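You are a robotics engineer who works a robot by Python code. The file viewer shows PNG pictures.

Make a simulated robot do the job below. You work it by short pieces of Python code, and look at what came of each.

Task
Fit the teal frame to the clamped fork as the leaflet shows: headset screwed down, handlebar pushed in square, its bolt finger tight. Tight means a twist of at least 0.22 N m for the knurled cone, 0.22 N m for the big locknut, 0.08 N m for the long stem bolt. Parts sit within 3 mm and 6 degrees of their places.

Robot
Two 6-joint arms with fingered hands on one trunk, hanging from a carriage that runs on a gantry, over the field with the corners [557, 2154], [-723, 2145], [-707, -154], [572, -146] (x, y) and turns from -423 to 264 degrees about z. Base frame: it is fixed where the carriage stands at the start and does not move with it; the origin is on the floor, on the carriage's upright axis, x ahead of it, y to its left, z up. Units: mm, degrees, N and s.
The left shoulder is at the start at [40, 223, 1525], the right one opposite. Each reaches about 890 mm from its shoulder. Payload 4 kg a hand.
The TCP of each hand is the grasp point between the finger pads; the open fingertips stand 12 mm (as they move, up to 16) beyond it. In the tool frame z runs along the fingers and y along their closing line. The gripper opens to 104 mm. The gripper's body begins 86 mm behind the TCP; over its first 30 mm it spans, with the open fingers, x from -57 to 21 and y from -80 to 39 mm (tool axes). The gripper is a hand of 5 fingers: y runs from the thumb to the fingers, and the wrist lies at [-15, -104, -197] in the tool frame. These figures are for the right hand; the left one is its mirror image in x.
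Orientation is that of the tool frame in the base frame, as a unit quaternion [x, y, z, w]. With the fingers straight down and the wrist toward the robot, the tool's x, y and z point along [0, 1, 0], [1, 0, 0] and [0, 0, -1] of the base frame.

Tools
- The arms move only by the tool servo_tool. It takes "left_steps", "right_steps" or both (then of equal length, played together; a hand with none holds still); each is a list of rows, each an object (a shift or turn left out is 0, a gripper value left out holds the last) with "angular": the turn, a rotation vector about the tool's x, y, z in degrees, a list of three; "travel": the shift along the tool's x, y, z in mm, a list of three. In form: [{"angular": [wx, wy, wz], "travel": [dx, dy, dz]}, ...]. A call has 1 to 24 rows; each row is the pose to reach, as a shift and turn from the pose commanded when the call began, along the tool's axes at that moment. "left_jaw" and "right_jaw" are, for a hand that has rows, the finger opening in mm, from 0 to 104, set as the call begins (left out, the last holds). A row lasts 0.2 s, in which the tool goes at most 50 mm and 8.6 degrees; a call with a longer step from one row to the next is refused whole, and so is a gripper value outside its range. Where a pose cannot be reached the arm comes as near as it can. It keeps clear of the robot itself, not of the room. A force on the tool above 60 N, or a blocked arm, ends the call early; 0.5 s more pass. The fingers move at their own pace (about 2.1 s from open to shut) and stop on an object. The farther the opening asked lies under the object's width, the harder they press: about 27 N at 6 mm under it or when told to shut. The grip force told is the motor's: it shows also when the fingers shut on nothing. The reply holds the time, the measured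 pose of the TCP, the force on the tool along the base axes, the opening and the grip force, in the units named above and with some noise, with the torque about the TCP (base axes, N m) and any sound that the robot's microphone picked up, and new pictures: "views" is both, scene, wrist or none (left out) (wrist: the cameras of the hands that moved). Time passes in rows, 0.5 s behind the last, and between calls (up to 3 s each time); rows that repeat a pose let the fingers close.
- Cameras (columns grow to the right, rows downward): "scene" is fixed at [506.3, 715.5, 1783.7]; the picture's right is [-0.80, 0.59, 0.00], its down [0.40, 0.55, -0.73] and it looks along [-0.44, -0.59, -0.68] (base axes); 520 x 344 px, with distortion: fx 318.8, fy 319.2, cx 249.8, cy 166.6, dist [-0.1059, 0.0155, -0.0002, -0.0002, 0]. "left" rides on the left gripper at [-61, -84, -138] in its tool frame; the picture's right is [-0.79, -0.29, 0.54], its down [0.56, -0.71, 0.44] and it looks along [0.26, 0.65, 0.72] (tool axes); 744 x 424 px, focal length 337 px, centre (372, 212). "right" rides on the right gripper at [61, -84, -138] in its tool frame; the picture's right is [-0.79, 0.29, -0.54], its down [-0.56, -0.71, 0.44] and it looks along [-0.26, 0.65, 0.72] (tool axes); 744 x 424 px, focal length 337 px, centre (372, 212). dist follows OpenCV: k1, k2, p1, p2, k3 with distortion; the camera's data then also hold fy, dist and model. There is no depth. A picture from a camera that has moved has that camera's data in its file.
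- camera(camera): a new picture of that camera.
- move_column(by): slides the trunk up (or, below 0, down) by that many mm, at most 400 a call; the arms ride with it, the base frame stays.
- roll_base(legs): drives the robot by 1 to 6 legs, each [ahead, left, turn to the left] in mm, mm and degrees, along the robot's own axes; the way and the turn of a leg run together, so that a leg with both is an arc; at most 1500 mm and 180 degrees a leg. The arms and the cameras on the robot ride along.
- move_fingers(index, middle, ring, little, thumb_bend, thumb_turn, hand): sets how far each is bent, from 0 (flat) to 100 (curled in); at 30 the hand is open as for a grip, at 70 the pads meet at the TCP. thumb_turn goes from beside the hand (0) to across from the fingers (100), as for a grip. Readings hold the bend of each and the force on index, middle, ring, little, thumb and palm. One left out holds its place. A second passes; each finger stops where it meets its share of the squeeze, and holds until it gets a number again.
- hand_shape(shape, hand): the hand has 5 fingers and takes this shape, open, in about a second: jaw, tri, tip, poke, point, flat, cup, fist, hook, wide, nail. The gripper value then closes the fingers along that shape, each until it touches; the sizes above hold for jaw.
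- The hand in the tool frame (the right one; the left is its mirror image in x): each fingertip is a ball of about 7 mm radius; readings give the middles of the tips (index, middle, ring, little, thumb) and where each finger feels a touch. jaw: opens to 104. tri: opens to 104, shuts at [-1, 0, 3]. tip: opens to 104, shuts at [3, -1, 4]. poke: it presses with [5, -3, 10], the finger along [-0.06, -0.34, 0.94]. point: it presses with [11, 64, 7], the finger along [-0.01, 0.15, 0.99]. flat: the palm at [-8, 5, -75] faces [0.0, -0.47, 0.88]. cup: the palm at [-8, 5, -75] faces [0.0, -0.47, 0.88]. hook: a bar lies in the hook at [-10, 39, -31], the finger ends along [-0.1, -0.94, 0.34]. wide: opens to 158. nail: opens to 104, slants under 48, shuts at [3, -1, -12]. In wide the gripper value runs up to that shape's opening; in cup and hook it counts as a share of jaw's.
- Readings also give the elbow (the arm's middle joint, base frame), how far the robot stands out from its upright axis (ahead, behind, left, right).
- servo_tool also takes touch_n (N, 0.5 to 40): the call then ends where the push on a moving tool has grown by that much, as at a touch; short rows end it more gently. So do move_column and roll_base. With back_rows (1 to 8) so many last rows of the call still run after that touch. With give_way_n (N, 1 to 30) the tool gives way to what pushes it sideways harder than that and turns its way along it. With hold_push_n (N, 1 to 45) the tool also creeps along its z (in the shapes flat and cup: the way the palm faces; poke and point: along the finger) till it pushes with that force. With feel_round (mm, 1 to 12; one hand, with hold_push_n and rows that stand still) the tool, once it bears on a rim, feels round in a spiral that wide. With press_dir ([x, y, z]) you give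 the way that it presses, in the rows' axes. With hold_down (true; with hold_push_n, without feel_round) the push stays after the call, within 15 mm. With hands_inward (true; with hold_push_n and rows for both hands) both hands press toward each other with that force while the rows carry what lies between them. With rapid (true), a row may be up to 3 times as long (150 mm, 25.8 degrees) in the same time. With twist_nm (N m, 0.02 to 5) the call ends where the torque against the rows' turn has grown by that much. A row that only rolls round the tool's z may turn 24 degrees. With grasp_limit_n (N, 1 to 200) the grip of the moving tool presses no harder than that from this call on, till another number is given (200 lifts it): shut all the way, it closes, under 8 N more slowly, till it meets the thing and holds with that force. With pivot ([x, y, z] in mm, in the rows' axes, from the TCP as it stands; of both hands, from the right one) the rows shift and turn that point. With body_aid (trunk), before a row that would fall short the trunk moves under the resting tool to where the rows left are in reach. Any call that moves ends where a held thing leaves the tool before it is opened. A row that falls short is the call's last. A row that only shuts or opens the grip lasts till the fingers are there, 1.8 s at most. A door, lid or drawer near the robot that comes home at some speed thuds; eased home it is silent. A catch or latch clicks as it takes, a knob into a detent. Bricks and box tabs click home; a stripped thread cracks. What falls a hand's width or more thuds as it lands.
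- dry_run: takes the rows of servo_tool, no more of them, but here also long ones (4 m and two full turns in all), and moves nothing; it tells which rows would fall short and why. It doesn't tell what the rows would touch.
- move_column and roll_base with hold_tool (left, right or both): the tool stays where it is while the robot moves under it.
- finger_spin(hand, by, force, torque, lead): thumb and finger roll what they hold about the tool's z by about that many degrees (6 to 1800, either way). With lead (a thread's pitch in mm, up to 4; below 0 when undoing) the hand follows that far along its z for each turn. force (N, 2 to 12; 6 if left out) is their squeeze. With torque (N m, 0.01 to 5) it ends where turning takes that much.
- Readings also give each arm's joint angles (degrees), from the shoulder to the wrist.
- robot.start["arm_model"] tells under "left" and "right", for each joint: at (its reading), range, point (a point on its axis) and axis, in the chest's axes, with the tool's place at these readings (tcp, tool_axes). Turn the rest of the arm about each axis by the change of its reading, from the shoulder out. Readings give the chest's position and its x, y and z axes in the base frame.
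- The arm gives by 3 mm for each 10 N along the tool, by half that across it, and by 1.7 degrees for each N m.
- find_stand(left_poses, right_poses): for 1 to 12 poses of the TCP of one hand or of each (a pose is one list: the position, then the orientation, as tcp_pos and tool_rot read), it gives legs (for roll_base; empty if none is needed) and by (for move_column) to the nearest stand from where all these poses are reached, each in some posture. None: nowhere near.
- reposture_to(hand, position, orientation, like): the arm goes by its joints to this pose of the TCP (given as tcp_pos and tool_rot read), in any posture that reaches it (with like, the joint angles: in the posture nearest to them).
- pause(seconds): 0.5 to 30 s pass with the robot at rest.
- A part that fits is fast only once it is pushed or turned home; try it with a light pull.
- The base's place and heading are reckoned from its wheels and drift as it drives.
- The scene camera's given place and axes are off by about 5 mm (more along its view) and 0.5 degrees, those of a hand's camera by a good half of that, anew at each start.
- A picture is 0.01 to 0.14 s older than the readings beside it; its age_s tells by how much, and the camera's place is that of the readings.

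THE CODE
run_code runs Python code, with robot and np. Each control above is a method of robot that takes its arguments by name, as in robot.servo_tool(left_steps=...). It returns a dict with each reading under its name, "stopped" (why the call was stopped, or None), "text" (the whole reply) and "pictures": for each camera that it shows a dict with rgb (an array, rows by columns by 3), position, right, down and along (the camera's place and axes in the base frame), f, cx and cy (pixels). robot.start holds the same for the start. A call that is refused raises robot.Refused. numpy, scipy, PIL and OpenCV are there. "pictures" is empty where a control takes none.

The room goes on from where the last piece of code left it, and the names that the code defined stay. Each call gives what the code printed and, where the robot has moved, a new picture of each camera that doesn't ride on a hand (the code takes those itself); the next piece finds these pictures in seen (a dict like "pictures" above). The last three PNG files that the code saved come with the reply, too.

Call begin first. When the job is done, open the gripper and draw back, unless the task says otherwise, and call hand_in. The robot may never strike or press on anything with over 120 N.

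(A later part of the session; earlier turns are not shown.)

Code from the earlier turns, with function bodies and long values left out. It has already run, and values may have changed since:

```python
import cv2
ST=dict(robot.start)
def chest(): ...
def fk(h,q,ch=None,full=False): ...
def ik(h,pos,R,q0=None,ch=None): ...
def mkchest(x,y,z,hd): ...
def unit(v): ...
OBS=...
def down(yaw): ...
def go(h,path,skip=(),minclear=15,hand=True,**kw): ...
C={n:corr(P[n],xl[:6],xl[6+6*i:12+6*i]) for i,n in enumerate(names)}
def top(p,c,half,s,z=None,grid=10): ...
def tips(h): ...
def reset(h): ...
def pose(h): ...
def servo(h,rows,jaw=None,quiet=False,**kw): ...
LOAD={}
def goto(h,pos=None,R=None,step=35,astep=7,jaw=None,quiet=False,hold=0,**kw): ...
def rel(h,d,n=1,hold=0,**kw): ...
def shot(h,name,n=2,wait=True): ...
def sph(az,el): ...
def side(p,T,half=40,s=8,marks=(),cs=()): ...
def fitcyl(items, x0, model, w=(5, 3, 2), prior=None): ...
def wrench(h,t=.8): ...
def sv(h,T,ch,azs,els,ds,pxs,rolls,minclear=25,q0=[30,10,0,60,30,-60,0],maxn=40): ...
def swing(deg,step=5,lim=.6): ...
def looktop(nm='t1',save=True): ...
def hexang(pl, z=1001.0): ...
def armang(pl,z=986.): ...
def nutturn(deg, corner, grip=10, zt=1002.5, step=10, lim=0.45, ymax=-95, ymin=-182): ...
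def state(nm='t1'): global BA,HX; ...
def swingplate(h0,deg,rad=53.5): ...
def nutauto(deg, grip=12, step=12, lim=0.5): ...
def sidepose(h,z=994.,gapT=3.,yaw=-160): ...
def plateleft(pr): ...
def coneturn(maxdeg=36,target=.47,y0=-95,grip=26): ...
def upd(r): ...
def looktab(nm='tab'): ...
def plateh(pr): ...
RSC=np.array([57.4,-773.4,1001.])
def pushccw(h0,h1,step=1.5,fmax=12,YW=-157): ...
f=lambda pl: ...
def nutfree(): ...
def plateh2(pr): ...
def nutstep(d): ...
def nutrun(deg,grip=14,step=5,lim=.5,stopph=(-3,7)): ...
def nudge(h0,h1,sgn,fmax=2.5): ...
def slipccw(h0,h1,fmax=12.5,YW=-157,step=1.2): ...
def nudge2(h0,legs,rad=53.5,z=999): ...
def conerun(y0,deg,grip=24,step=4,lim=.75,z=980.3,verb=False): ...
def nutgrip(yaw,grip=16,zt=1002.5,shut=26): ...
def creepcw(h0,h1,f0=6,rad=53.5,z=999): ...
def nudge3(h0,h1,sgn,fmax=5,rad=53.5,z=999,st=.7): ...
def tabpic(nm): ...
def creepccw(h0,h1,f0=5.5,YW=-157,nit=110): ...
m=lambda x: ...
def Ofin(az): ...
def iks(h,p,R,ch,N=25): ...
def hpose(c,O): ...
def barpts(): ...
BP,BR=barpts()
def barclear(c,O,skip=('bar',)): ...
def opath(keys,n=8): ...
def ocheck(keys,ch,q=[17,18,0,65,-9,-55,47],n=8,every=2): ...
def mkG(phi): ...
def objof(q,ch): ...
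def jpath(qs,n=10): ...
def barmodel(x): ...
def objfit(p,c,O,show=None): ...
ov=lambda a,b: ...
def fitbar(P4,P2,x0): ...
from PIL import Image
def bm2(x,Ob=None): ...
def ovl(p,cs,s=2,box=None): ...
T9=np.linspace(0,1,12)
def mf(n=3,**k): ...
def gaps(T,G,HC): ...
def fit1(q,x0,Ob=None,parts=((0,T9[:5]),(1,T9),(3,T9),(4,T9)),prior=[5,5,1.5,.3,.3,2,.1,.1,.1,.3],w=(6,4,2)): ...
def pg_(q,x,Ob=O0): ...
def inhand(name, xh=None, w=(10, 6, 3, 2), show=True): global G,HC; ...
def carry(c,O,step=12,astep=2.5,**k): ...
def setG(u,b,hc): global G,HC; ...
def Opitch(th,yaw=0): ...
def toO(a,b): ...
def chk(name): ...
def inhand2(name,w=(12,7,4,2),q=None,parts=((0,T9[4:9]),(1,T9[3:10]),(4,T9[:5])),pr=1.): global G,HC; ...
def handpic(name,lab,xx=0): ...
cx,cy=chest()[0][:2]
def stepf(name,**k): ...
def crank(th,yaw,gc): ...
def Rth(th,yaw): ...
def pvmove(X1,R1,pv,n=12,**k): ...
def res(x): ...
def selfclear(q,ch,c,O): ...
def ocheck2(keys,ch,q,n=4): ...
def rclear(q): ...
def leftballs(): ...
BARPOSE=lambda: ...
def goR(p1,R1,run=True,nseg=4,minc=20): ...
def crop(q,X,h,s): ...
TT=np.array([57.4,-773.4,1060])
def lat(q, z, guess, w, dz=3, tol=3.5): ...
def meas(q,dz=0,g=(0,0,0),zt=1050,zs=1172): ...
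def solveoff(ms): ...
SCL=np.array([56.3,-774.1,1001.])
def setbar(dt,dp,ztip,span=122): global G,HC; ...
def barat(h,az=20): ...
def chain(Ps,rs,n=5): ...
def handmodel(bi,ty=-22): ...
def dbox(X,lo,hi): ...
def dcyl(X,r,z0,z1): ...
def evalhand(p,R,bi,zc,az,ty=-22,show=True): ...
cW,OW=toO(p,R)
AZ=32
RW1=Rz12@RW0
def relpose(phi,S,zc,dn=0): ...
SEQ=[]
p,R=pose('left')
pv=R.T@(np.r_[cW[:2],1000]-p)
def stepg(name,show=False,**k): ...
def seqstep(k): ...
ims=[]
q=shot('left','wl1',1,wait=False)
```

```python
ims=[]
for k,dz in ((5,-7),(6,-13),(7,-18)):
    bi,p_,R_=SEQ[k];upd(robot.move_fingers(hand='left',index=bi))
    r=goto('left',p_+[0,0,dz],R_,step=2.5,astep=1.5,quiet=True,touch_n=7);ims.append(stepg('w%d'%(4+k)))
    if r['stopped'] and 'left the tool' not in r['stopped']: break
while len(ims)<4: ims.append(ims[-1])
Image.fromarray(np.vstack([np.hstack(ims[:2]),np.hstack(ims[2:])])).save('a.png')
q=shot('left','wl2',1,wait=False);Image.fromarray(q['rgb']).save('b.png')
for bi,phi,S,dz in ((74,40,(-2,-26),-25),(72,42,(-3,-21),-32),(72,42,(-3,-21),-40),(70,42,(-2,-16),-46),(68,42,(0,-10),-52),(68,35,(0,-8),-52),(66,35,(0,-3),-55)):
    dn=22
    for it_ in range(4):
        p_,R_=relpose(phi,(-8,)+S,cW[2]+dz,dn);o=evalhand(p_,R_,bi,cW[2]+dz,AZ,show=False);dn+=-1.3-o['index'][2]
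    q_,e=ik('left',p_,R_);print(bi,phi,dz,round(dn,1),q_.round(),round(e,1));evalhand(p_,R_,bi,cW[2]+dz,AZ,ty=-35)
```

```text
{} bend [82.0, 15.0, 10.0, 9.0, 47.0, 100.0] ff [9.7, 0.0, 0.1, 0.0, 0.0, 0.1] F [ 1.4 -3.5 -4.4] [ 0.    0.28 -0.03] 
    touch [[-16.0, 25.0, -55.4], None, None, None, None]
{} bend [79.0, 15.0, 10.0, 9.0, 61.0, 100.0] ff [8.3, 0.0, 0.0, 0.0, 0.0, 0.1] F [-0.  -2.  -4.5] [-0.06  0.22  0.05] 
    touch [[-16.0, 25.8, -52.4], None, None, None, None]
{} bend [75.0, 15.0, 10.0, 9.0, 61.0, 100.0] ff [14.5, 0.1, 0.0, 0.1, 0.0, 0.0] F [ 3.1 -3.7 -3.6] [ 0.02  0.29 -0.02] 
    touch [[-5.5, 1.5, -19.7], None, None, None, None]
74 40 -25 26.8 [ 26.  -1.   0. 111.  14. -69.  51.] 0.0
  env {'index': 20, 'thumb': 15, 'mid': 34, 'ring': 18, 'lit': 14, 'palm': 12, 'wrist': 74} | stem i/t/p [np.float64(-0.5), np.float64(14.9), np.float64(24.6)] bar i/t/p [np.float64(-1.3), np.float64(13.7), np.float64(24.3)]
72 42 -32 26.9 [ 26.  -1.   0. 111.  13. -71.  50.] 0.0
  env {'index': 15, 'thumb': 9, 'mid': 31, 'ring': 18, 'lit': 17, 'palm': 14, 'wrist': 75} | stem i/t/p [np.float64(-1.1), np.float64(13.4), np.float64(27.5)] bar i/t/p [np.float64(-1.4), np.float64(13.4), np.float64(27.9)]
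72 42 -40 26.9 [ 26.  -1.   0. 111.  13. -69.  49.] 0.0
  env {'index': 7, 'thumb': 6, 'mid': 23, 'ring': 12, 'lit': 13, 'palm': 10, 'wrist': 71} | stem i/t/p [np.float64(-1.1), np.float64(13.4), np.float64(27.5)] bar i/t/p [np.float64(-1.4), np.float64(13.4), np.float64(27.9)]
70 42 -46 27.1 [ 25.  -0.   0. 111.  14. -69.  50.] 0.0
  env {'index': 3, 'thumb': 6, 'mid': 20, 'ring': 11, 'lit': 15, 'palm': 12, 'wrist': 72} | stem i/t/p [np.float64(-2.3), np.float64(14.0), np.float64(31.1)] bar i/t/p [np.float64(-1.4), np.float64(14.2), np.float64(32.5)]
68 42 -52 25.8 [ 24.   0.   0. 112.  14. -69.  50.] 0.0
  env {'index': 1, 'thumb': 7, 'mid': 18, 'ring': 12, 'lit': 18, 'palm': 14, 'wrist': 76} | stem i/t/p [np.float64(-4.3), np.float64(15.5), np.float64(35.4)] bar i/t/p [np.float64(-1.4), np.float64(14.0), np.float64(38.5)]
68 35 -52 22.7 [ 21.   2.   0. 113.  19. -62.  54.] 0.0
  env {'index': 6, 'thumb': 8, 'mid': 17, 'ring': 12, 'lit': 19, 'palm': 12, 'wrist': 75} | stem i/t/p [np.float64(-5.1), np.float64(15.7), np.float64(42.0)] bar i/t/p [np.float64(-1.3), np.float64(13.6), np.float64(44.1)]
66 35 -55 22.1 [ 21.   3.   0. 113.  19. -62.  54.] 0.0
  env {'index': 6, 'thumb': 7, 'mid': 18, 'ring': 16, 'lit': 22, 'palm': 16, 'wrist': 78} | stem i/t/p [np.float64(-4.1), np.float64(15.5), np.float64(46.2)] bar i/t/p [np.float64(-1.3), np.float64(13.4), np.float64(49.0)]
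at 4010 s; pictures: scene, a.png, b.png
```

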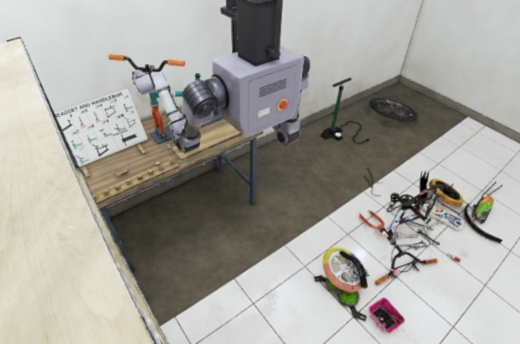

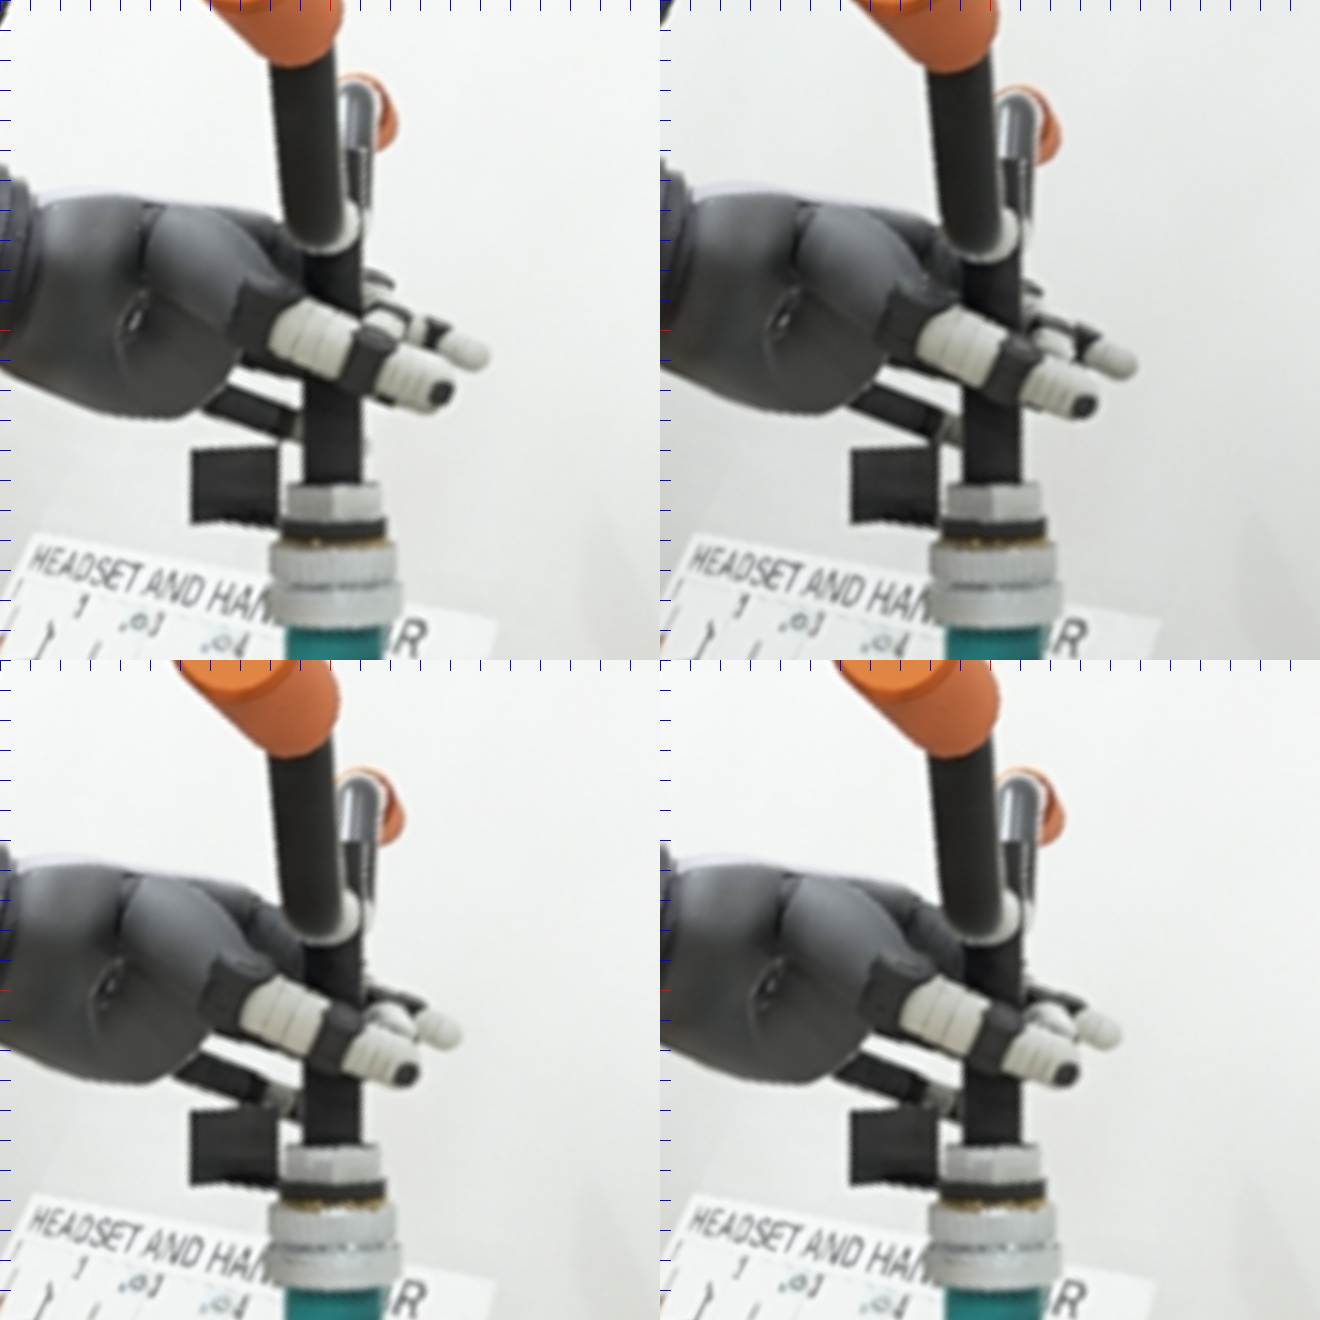

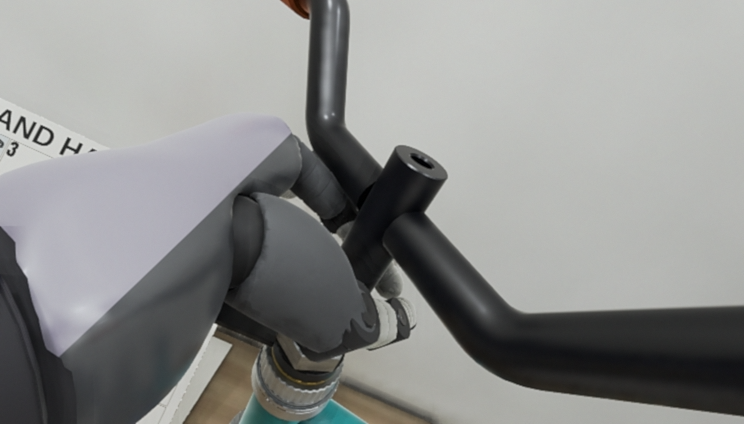

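```python
rel('left',[1.8,-2.2,0],2,quiet=True);print(wrench('left',1))
SEQ2=[]
for bi,phi,S,dz in ((71,34,(-4,-23),-24),(68,33,(-5,-16),-31),(66,31,(-5,-10),-38),(66,29,(-6,-5),-45),(66,28,(-6,-3),-52),(66,28,(-6,-2),-58)):
    dn=22
    for it_ in range(4):
        p_,R_=relpose(phi,(-8,)+S,cW[2]+dz,dn);o=evalhand(p_,R_,bi,cW[2]+dz,AZ,show=False);dn+=-1.3-o['index'][2]
    print(bi,phi,dz,round(dn,1),(p_-pose('left')[0]).round(1));evalhand(p_,R_,bi,cW[2]+dz,AZ,ty=-38);SEQ2.append((bi,p_,R_))
```

```text
(array([ 1.34, -2.26, -5.15]), array([-0.03,  0.24, -0.04]))
71 34 -24 25.0 [ 4.4  4.2 -2.8]
  env {'index': 26, 'thumb': 20, 'mid': 35, 'ring': 19, 'lit': 14, 'palm': 11, 'wrist': 72} | stem i/t/p [np.float64(3.2), np.float64(15.1), np.float64(30.8)] bar i/t/p [np.float64(-1.3), np.float64(14.0), np.float64(29.9)]
68 33 -31 24.4 [ 9.8  6.9 -5.7]
  env {'index': 23, 'thumb': 15, 'mid': 31, 'ring': 18, 'lit': 17, 'palm': 13, 'wrist': 72} | stem i/t/p [np.float64(3.8), np.float64(14.0), np.float64(37.4)] bar i/t/p [np.float64(-1.3), np.float64(14.3), np.float64(37.0)]
66 31 -38 23.1 [13.8  9.9 -8.5]
  env {'index': 20, 'thumb': 13, 'mid': 28, 'ring': 18, 'lit': 19, 'palm': 15, 'wrist': 73} | stem i/t/p [np.float64(3.9), np.float64(13.8), np.float64(43.6)] bar i/t/p [np.float64(-1.3), np.float64(14.2), np.float64(43.7)]
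66 29 -45 21.7 [ 17.8  11.6 -11.9]
  env {'index': 17, 'thumb': 9, 'mid': 25, 'ring': 18, 'lit': 22, 'palm': 16, 'wrist': 73} | stem i/t/p [np.float64(2.3), np.float64(12.8), np.float64(49.4)] bar i/t/p [np.float64(-1.3), np.float64(13.6), np.float64(49.6)]
66 28 -52 21.3 [ 19.1  12.6 -17.8]
  env {'index': 11, 'thumb': 6, 'mid': 21, 'ring': 18, 'lit': 24, 'palm': 14, 'wrist': 72} | stem i/t/p [np.float64(1.5), np.float64(12.7), np.float64(51.7)] bar i/t/p [np.float64(-1.3), np.float64(13.6), np.float64(52.0)]
66 28 -58 21.1 [ 19.9  13.1 -23.2]
  env {'index': 6, 'thumb': 5, 'mid': 17, 'ring': 19, 'lit': 24, 'palm': 14, 'wrist': 72} | stem i/t/p [np.float64(1.2), np.float64(12.7), np.float64(52.6)] bar i/t/p [np.float64(-1.3), np.float64(13.4), np.float64(53.0)]
at 4011 s; pictures: scene
```

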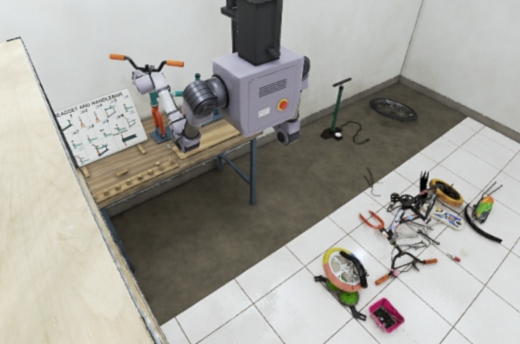

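```python
upd(robot.move_fingers(hand='left',thumb_bend=45))
SEQ2[3]=(66,)+relpose(29,(-8,-6,-7),cW[2]-45,22.3)
ims=[]
for k in range(4):
    bi,p_,R_=SEQ2[k];upd(robot.move_fingers(hand='left',index=bi))
    r=goto('left',p_,R_,step=2,astep=1.5,quiet=True,touch_n=7);ims.append(stepg('x%d'%k))
    if r['stopped'] and 'left the tool' not in r['stopped']: break
while len(ims)<4: ims.append(ims[-1])
Image.fromarray(np.vstack([np.hstack(ims[:2]),np.hstack(ims[2:])])).save('a.png')
q=shot('left','wl3',1,wait=False);Image.fromarray(q['rgb']).save('b.png');print(np.array(ST['left_fingertips']).round().tolist())
```

```text
{} bend [71.0, 15.0, 10.0, 9.0, 57.0, 100.0] ff [7.0, 0.0, 0.1, 0.1, 0.0, 0.0] F [ 1.  -1.  -3.8] [ 0.07  0.21 -0.04] 
    touch [[-15.3, 19.9, -36.1], None, None, None, None]
{} bend [70.0, 15.0, 10.0, 9.0, 57.0, 100.0] ff [3.4, 0.1, 0.0, 0.1, 0.0, 0.1] F [ 0.6 -1.2 -3.3] [ 0.04  0.06 -0.05] 
    touch [[-13.2, 13.8, -18.3], None, None, None, None]
t 4021.8 stopped: stopped in row 3 (left hand): the held thing left the tool; the commanded pose is now the measured one
  left [53.5, -782.5, 1023.5] [0.823, 0.195, -0.491, 0.207] F [1.3, 1.8, 0.3] T [-0.01, 0.05, -0.01] gap 45.3 gf 1.2 ff [2.7, 0.0, 0.1, 0.0, 0.8, 0.1] J [22.6, 2.9, 0.0, 112.2, 19.9, -61.0, 55.2]
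   est [  53.5 -782.5 1023.5]
   >> ['stopped in row 3 (left hand): the held thing left the tool; the commanded pose is now the measured one']
{} bend [56.0, 15.0, 10.0, 9.0, 41.0, 100.0] ff [2.2, 0.0, 0.0, 0.1, 0.9, 0.0] F [2.1 1.  0.2] [-0.04  0.07  0.02] 
    touch [[-14.3, 23.7, -8.1], None, None, None, [-8.8, -43.8, -41.5]]
t 4024.8 stopped: stopped in row 4 (left hand): the held thing left the tool; the commanded pose is now the measured one
  left [55.0, -784.6, 1024.3] [0.818, 0.193, -0.5, 0.209] F [-0.4, 0.2, -0.4] T [0.03, 0.03, -0.04] gap 45.8 gf 0.7 ff [0.6, 0.0, 0.1, 0.0, 0.1, 0.0] J [22.3, 3.5, 0.0, 112.0, 21.0, -59.7, 55.7]
   est [  55.  -784.6 1024.3]
   >> ['stopped in row 4 (left hand): the held thing left the tool; the commanded pose is now the measured one']
{} bend [59.0, 15.0, 10.0, 9.0, 41.0, 100.0] ff [0.4, 0.0, 0.0, 0.1, 0.3, 0.1] F [ 0.3  0.3 -0.4] [ 0.01  0.   -0.04] 
    touch None
[[-7.0, 20.0, 5.0], [9.0, 84.0, -3.0], [35.0, 86.0, -13.0], [58.0, 69.0, -29.0], [2.0, -38.0, 4.0]]
at 4026 s; pictures: scene, a.png, b.png
```

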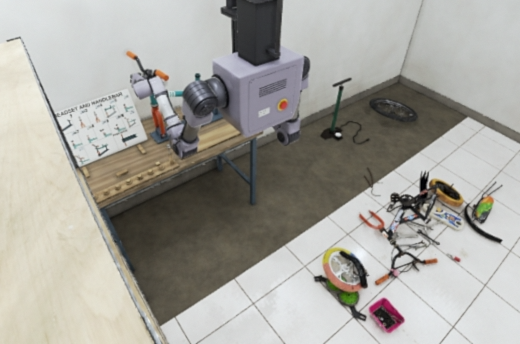

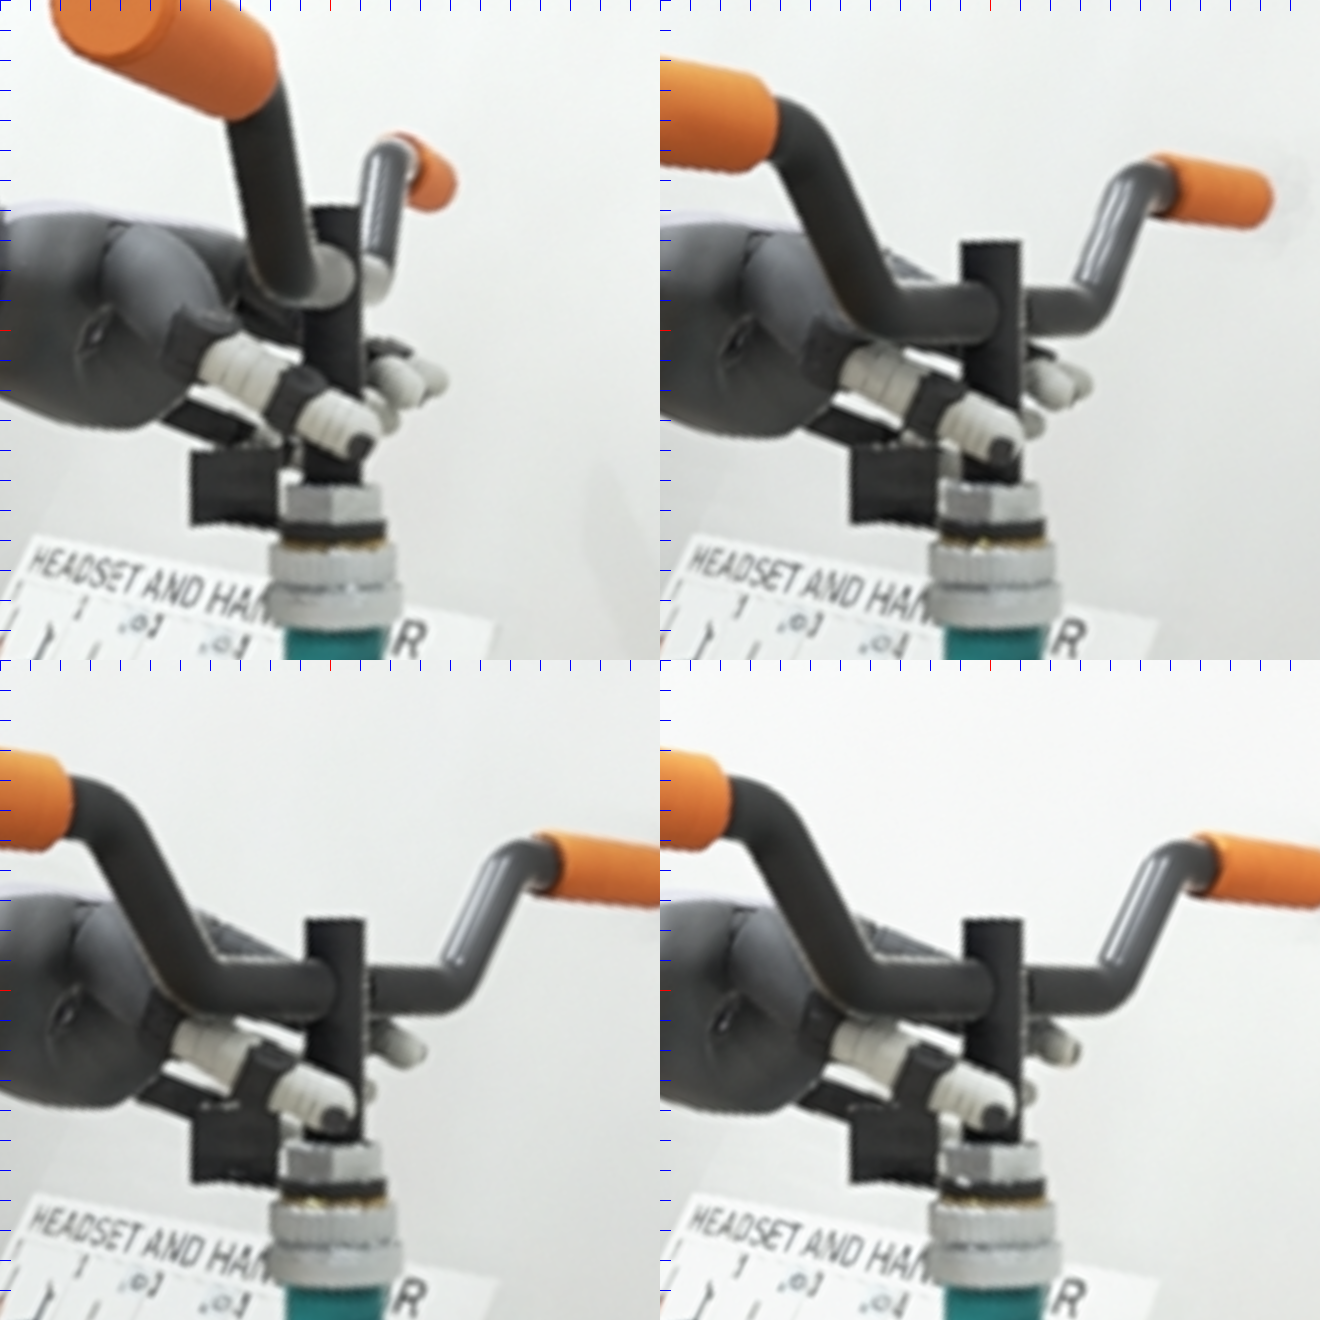

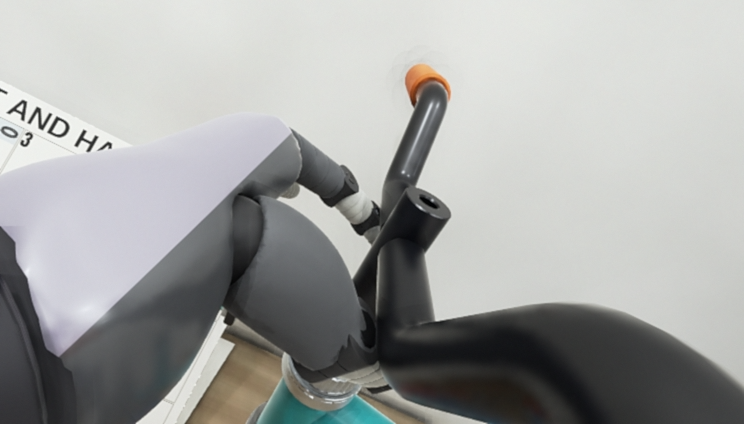

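```python
LOAD['left']=0;reset('left');p,R=pose('left');print(tips('left').round(),R[:,2].round(2))
n32=sph(32,0)
r=rel('left',n32*8,4,touch_n=4,quiet=True);print(wrench('left',.5),ST['left_finger forces'])
r=rel('left',n32*55+[0,0,28],16,touch_n=4,quiet=True);print(wrench('left',.5),ST['left_finger forces'])
r=rel('left',n32*40+[0,0,30],8,touch_n=4,quiet=True)
q=shot('right','y1',4);Image.fromarray(side(q,TT+[0,0,-10],110,5)).save('a.png')
q=shot('left','y2',3);Image.fromarray(cv2.resize(q['rgb'],None,fx=2,fy=2,interpolation=cv2.INTER_CUBIC)).save('b.png')
```

```text
[[  58. -805. 1031.]
 [ 105. -851. 1030.]
 [ 125. -846. 1011.]
 [ 137. -820.  994.]
 [  33. -754. 1016.]] [-0.74 -0.53 -0.41]
(array([ 0.05, -0.2 ,  0.07]), array([-0.01,  0.  ,  0.  ])) [0.0, 0.0, 0.0, 0.0, 0.0, 0.0]
(array([-0.08, -0.3 ,  0.26]), array([0.02, 0.05, 0.01])) [0.0, 0.0, 0.0, 0.0, 0.1, 0.0]
at 4035 s; pictures: scene, a.png, b.png
```

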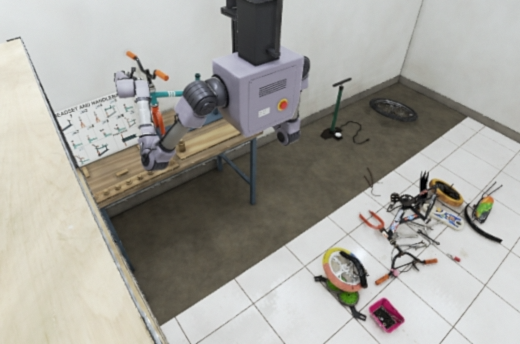

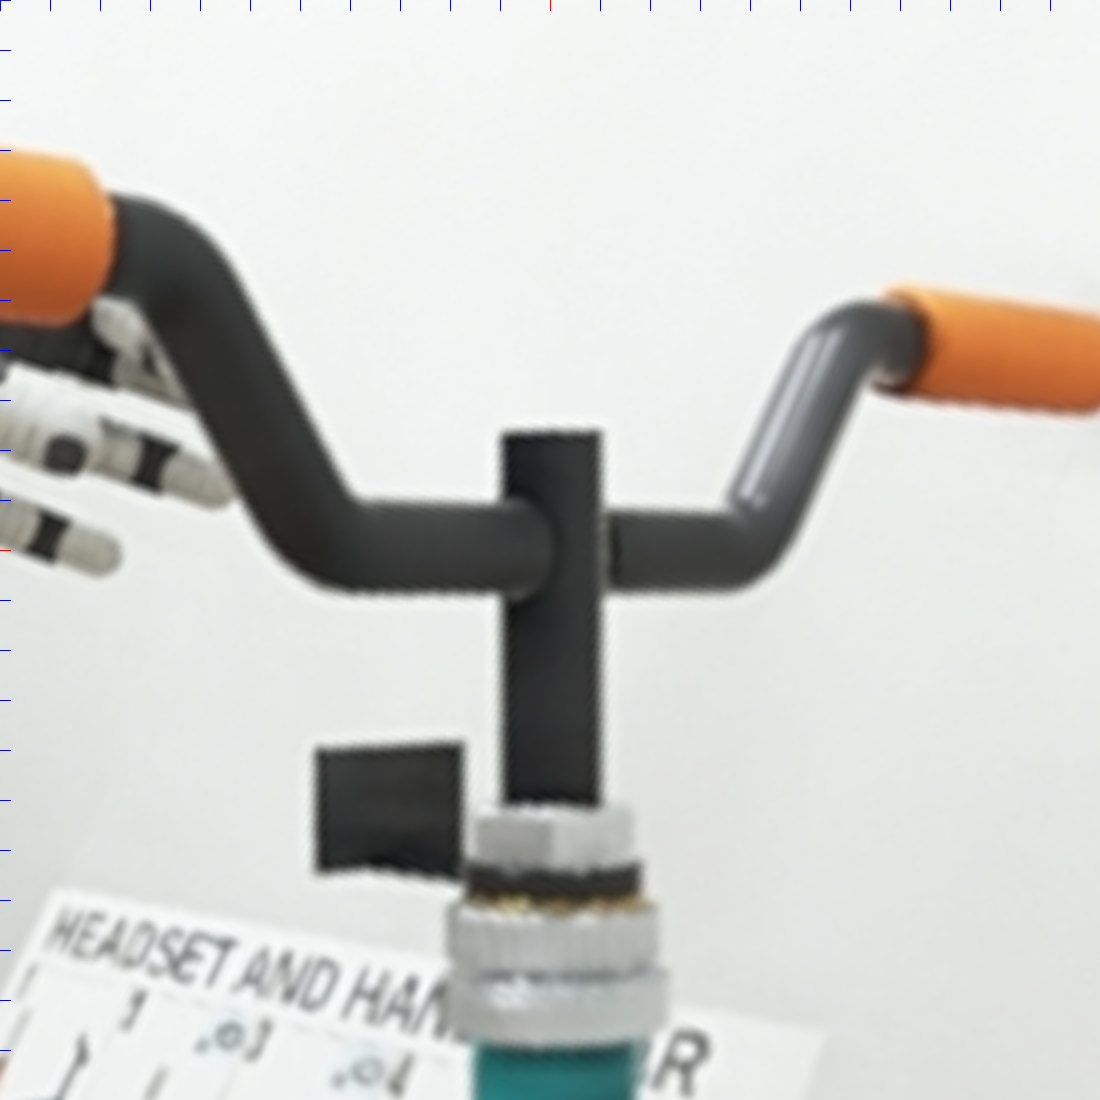

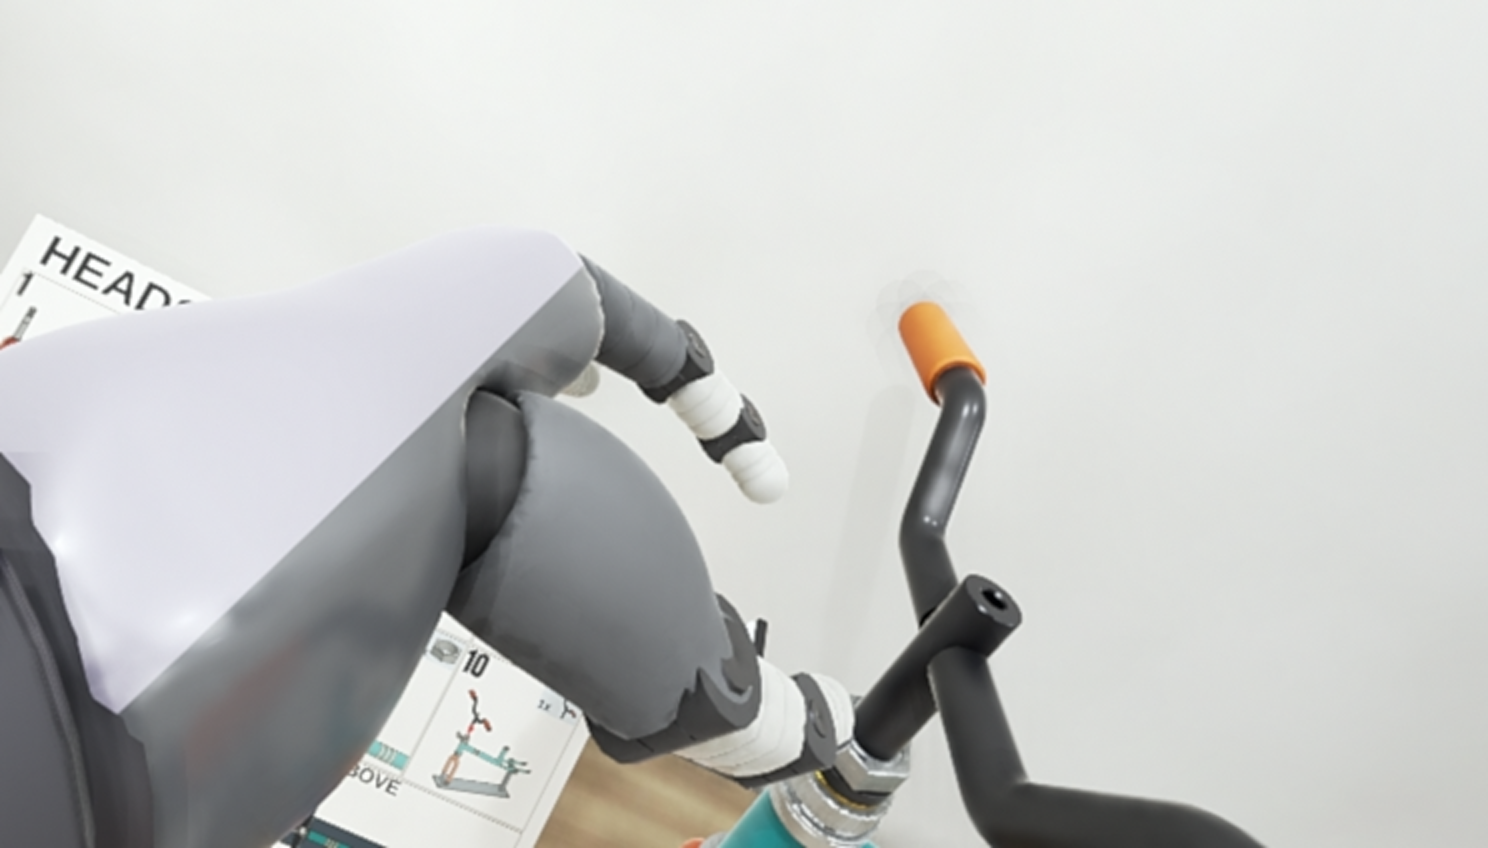

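```python
def barfit(qs,az0,zc,parts=None,c0=None,show='a.png'):
    Ob=Ofin(az0);c0=np.r_[SCL[:2] if c0 is None else c0,zc];it=[]
    for q,ks in qs: it+=[(q,k,(T9[:5] if k==0 else T9),sg) for k in ks for sg in (1,-1)]
    x,e=fitcyl(it,np.r_[c0,0,0,0,10.2,9.1,14.1,50.3],lambda x:bm2(x,Ob),w=(12,7,4,2),prior=[1.5,1.5,3,.7,.7,10,.1,.2,.1,.3])
    print('c',x[:3].round(1),'tilt',x[3:5].round(2),'az',round(az0+x[5],2),x[6:].round(2),round(e,2))
    if show: Image.fromarray(np.vstack([ovl(q,bm2(x,Ob),2) for q,_ in qs])).resize((1116,636*len(qs)),Image.LANCZOS).save(show)
    return az0+x[5],x
barfit([(C['y1'],(0,1,2,3,4,5))],-5,1050,c0=RSC[:2],show='a.png')
barfit([(C['y2'],(0,1,2,3,5))],-5,1052,show='b.png')
```

```text
c [  58.  -774.2 1050. ] tilt [-0.38 -0.2 ] az 8.25 [10.11  8.7  13.59 49.98] 0.08
c [  56.6 -774.2 1051.7] tilt [ 0.68 -0.54] az 5.23 [10.32  9.1  13.97 50.34] 0.12
at 4035 s; pictures: a.png, b.png
```

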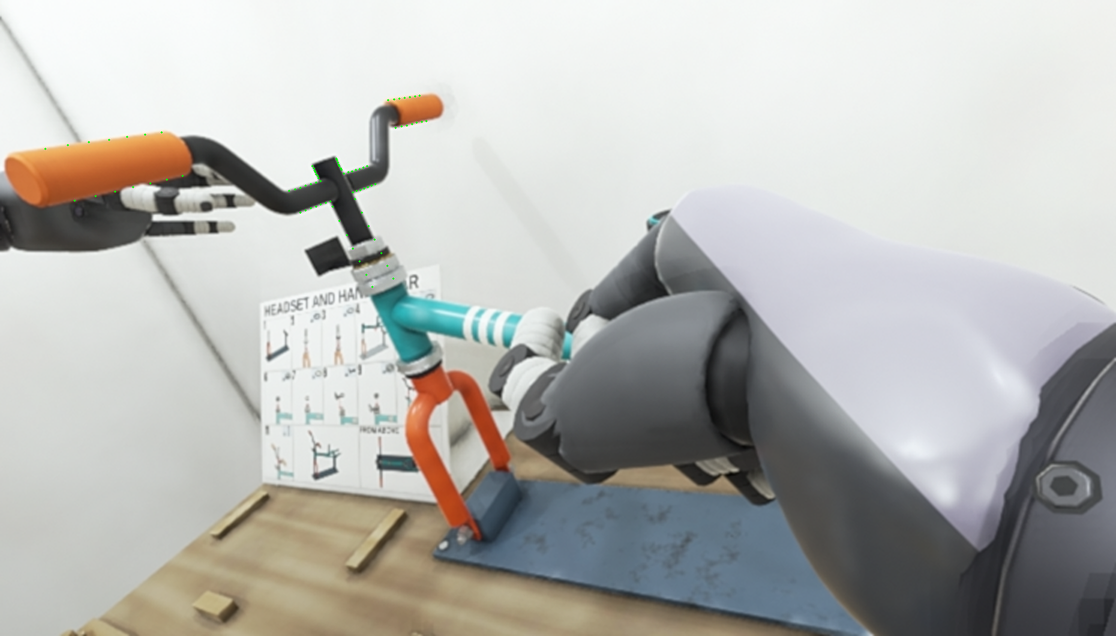

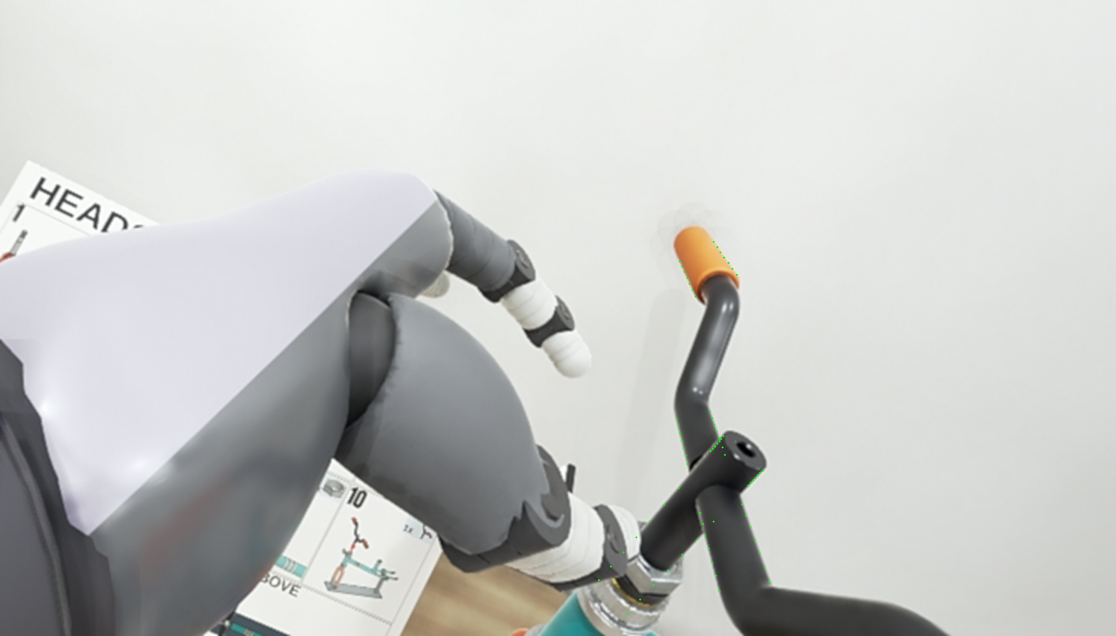

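```python
HB={'az':5.,'z':1052.}
def _hb(X):
    Y=np.r_[SCL[:2],HB['z']]+BP@Ofin(HB['az']).T
    return (np.linalg.norm(X[:,None]-Y[None],axis=2)-BR[None]).min(1)
OBS.pop('bar');OBS['hb']=_hb;BARPOSE=lambda:(np.r_[SCL[:2],HB['z']],Ofin(HB['az']))
upd(robot.hand_shape(shape='tip',hand='left'));servo('left',[{}]*2,jaw=45,quiet=True)
r=upd(robot.move_column(by=220));upd(robot.pause(seconds=1));reset('left');reset('right');ch=chest();print(r['stopped'],ch[0],pose('left')[0],pose('right')[0])
for z in (1422,1500,1560):
    c_=mkchest(cx,cy,z,-89.6)
    for zt in (1068,1230):
        print(z,zt,[(yaw,)+(lambda q,e:(int(q[1]),int(q[3]),int(q[5]),round(e)))(*ik('left',np.r_[SCL[:2],zt],down(yaw),[35,0,0,70,30,-70,-30],c_)) for yaw in (-80,-100,-130,-160,-185,-205)])
Lv=sv('left',[56.3,-774.1,1070],ch,[90,45,0],[86,75],[260,330],[(560,250)],[-60,-30,0,30,60],q0=[35,0,0,70,30,-70,-30])
```

```text
None [-148.2 -134.5 1422. ] [ 139.9 -728.3 1301.6] [-226.4 -576.3 1172.6]
1422 1068 [(-80, -12, 82, -78, 0), (-100, -7, 85, -81, 0), (-130, 0, 80, -88, 0), (-160, 3, 65, -97, 0), (-185, 2, 41, -103, 0), (-205, 1, 17, -102, 14)]
1422 1230 [(-80, -13, 89, -100, 0), (-100, -8, 91, -103, 0), (-130, 0, 88, -107, 0), (-160, 3, 74, -114, 0), (-185, 3, 40, -114, 19), (-205, 1, 10, -113, 0)]
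1500 1068 [(-80, -11, 74, -66, 0), (-100, -6, 76, -69, 0), (-130, 0, 71, -77, 0), (-160, 3, 53, -87, 0), (-185, 2, 17, -87, 7), (-205, 0, 16, -95, 32)]
1500 1230 [(-80, -13, 88, -90, 0), (-100, -7, 90, -93, 0), (-130, 0, 86, -99, 0), (-160, 3, 72, -107, 0), (-185, 3, 52, -113, 0), (-205, 1, 17, -110, 2)]
1560 1068 [(-80, -9, 64, -56, 0), (-100, -5, 67, -58, 0), (-130, 0, 61, -67, 0), (-160, 2, 35, -75, 0), (-185, 2, 17, -81, 26), (-205, 0, 16, -89, 50)]
1560 1230 [(-80, -12, 84, -82, 0), (-100, -7, 87, -85, 0), (-130, 0, 82, -91, 0), (-160, 3, 68, -100, 0), (-185, 3, 46, -106, 0), (-205, 1, 17, -105, 10)]
0 90 86 260 (560, 250) 0 [ 139. -774. 1179.] [  53.   -2.    0.   71.  -12. -106.   11.] (94, 'hb', 'upper')
1 90 86 260 (560, 250) 30 [ 124. -814. 1182.] [ 60.  -2.   0.  60.  -3. -98. -15.] (70, 'hb', 'f0')
2 90 86 260 (560, 250) 60 [  91. -842. 1184.] [ 66.  -3.   0.  48.   5. -94. -42.] (52, 'hb', 'f0')
3 90 86 330 (560, 250) 30 [ 124. -810. 1251.] [  66.   -2.    0.   61.   -3. -106.  -15.] (132, 'hb', 'f0')
4 90 86 330 (560, 250) 60 [  91. -837. 1253.] [  72.   -3.    0.   49.    5. -101.  -41.] (120, 'hb', 'f0')
5 90 75 260 (560, 250) 0 [ 139. -753. 1177.] [  43.   -2.    0.   89.  -12. -103.   11.] (90, 'hb', 'upper')
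6 90 75 260 (560, 250) 30 [ 124. -792. 1187.] [ 49.  -2.   0.  81.  -4. -98. -15.] (87, 'hb', 'f0')
7 90 75 260 (560, 250) 60 [  91. -819. 1194.] [ 54.  -4.   0.  74.   3. -97. -42.] (71, 'hb', 'f0')
8 90 75 330 (560, 250) 30 [ 124. -774. 1255.] [  54.   -2.    0.   86.   -4. -108.  -16.] (95, 'hb', 'upper')
9 90 75 330 (560, 250) 60 [  91. -801. 1262.] [  58.   -5.    0.   79.    3. -107.  -41.] (106, 'hb', 'upper')
10 45 86 260 (560, 250) -30 [ 139. -798. 1176.] [  57.    0.    0.   63.   -3. -102.   -1.] (85, 'hb', 'f0')
11 45 86 260 (560, 250) 0 [ 115. -833. 1179.] [ 64.  -1.   0.  50.   5. -95. -28.] (56, 'hb', 'f0')
12 45 86 260 (560, 250) 30 [  76. -850. 1182.] [ 72.  -3.   0.  38.  12. -92. -55.] (51, 'hb', 'f0')
13 45 86 260 (560, 250) 60 [  33. -846. 1184.] [ 75.  -6.   0.  32.  17. -95. -82.] (74, 'hb', 'f4')
14 45 86 330 (560, 250) -30 [ 143. -794. 1246.] [  64.    1.    0.   64.   -3. -109.   -2.] (129, 'hb', 'upper')
15 45 86 330 (560, 250) 0 [ 118. -829. 1249.] [  70.   -0.    0.   51.    5. -102.  -28.] (121, 'hb', 'f0')
16 45 86 330 (560, 250) 30 [  79. -847. 1251.] [ 77.  -3.   0.  39.  13. -99. -54.] (118, 'wall', 'f3')
17 45 86 330 (560, 250) 60 [  36. -843. 1253.] [  80.   -6.    0.   34.   18. -102.  -80.] (133, 'wall', 'f3')
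18 45 75 260 (560, 250) -60 [ 156. -742. 1157.] [  43.    5.    0.   87.    2. -109.   30.] (101, 'hb', 'f4')
19 45 75 260 (560, 250) -30 [ 153. -784. 1166.] [  49.    6.    0.   79.   10. -100.    2.] (97, 'hb', 'f0')
20 45 75 260 (560, 250) 0 [ 129. -818. 1177.] [ 55.   5.   0.  70.  17. -96. -26.] (69, 'hb', 'f0')
21 45 75 260 (560, 250) 30 [  91. -835. 1187.] [ 59.   2.   0.  63.  23. -97. -54.] (63, 'hb', 'f0')
22 45 75 260 (560, 250) 60 [  49. -830. 1194.] [  61.   -2.    0.   62.   26. -103.  -79.] (84, 'hb', 'f0')
23 45 75 330 (560, 250) -30 [ 166. -771. 1234.] [  54.    8.    0.   83.   12. -110.    3.] (115, 'hb', 'upper')
24 45 75 330 (560, 250) 0 [ 142. -805. 1244.] [  59.    6.    0.   74.   19. -105.  -24.] (124, 'hb', 'upper')
25 45 75 330 (560, 250) 30 [ 104. -822. 1255.] [  64.    3.    0.   68.   25. -106.  -51.] (133, 'hb', 'f0')
26 0 86 260 (560, 250) -60 [ 131. -822. 1174.] [ 65.   1.   0.  49.   3. -96. -15.] (65, 'hb', 'f0')
27 0 86 260 (560, 250) -30 [  98. -850. 1176.] [ 74.  -1.   0.  30.  10. -88. -43.] (44, 'hb', 'f0')
28 0 86 330 (560, 250) -60 [ 136. -822. 1243.] [  71.    1.    0.   48.    3. -102.  -15.] (124, 'hb', 'f0')
29 0 86 330 (560, 250) -30 [ 103. -850. 1246.] [ 81.  -1.   0.  29.  11. -94. -42.] (111, 'hb', 'f0')
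30 0 75 260 (560, 250) -60 [ 150. -822. 1157.] [ 65.   7.   0.  47.  17. -95. -15.] (69, 'hb', 'f0')
31 0 75 330 (560, 250) -60 [ 168. -822. 1225.] [  71.    9.    0.   45.   18. -100.  -15.] (126, 'hb', 'f0')
at 4042 s; pictures: scene
```

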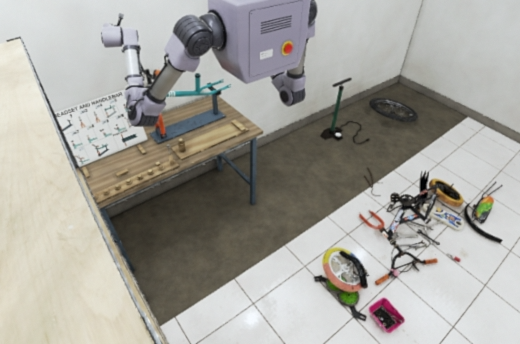

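```python
def goJ(h,p1,R1,q1=None,nseg=5,minc=20,skip=(),**k):
    ch=chest();q0=np.array(ST[h+'_joint angles']);q1,e=ik(h,p1,R1,q0 if q1 is None else q1,ch)
    path=[fk(h,q_,ch) for q_ in jpath([q0,q1],nseg)];path[-1]=(p1,R1)
    return go(h,path,minclear=minc,skip=skip,**k)
VT=Lv[3][:2]
goJ('left',*VT,q1=Lv[3][2]);shot('left','z1',3);q=shot('left','z1',4)
az,x=barfit([(q,(1,2,4,5))],5,1052,show=None)
Image.fromarray(ovl(q,bm2(x,Ofin(5)),2)).save('a.png')
```

```text
check left err 0.0 margin 9 dq 9 clear (110, 'hb', 'upper') q [  66.   -2.    0.   61.   -3. -106.  -15.]
t 4048.6 stopped: None
  left [122.7, -808.8, 1250.6] [0.981, -0.112, 0.08, -0.135] F [-0.3, 0.1, 0.3] T [-0.05, -0.02, 0.01] gap 43.0 gf 0.1 ff [0.1, 0.1, 0.0, 0.1, 0.0, 0.0] J [65.2, -2.0, 0.0, 62.0, -3.2, -105.8, -15.3]
c [  56.5 -774.1 1042.7] tilt [0.54 0.17] az 6.31 [10.2   9.1  14.08 50.29] 0.07
at 4050 s; pictures: scene, a.png
```

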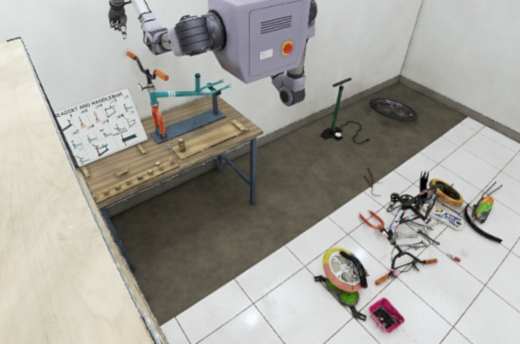

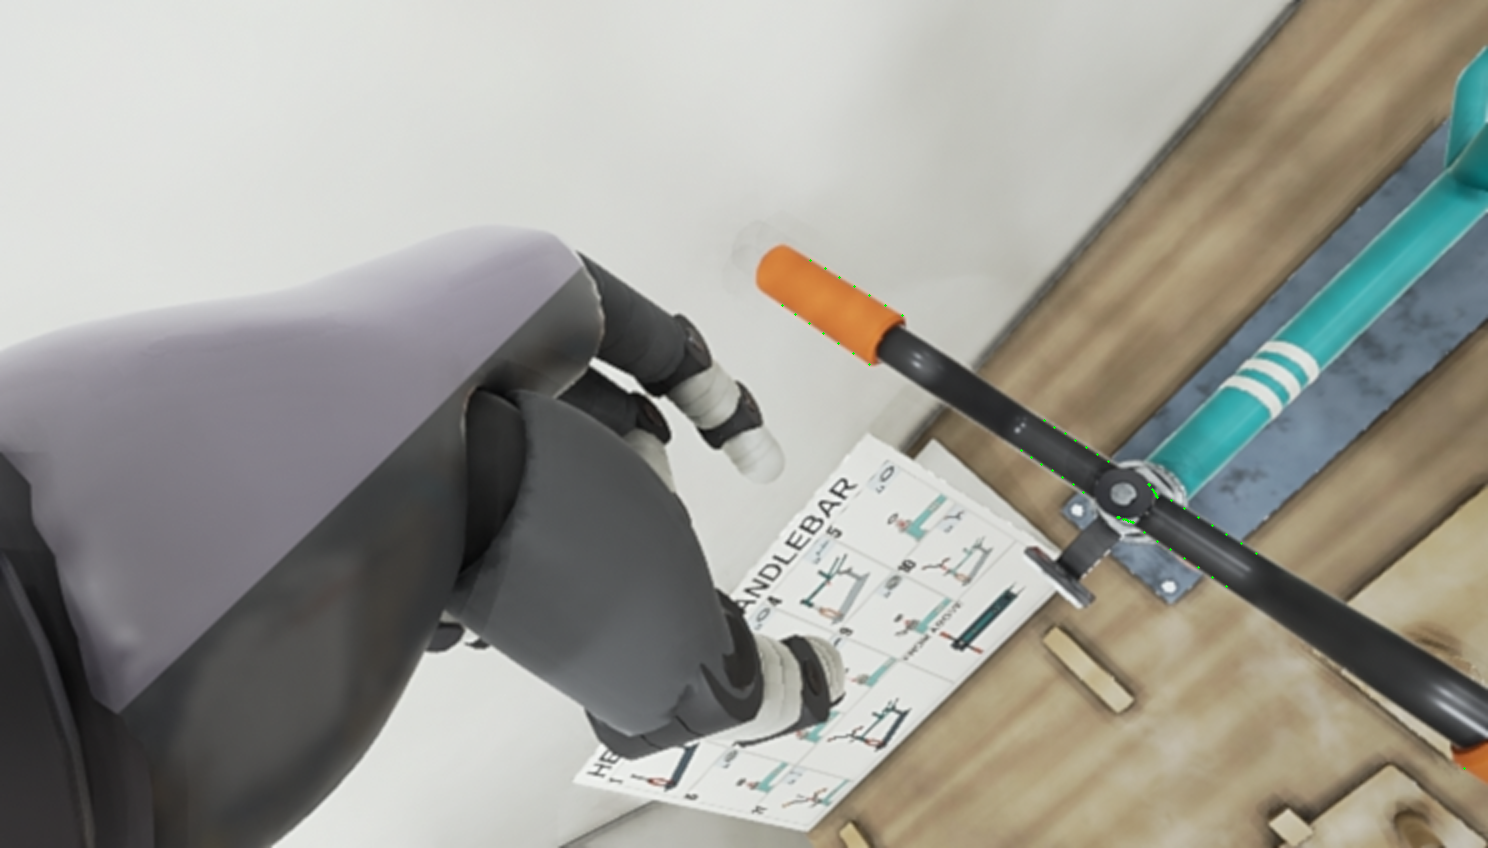

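```python
q=C['z1']
def tubehead(q,a,b,r):
    a=np.array(a,float);b=np.array(b,float);n=np.cross(unit(b-a),[0,0,1.])
    f=lambda x:[(a+x[0]*n,b+x[1]*n,x[2])]
    x,e=fitcyl([(q,0,np.linspace(0,1,25),sg) for sg in (1,-1)],[0,0,r],f,w=(7,4,2));A,B,_=f(x)[0];return np.degrees(np.arctan2(*(A-B)[1::-1])),x.round(1),round(e,2)
print('top tube',tubehead(q,[20,-774.4,950],[-160,-775.6,925],15))
Image.fromarray(np.hstack([top(q,np.r_[SCL[:2],1076.],20,15,grid=5),top(q,np.r_[SCL[:2],1000.],75,4)])).save('a.png')
qr=shot('right','z2',3);Image.fromarray(cv2.resize(qr['rgb'],None,fx=2,fy=2,interpolation=cv2.INTER_CUBIC)).save('b.png');print(ST['right_joint angles'])
```

```text
top tube (np.float64(0.38781307307189306), array([ 0.3,  0.3, 14.3]), 0.25)
[-5.8, -0.9, 0.0, 136.9, 50.1, -67.5, 21.0]
at 4050 s; pictures: scene, a.png, b.png
```

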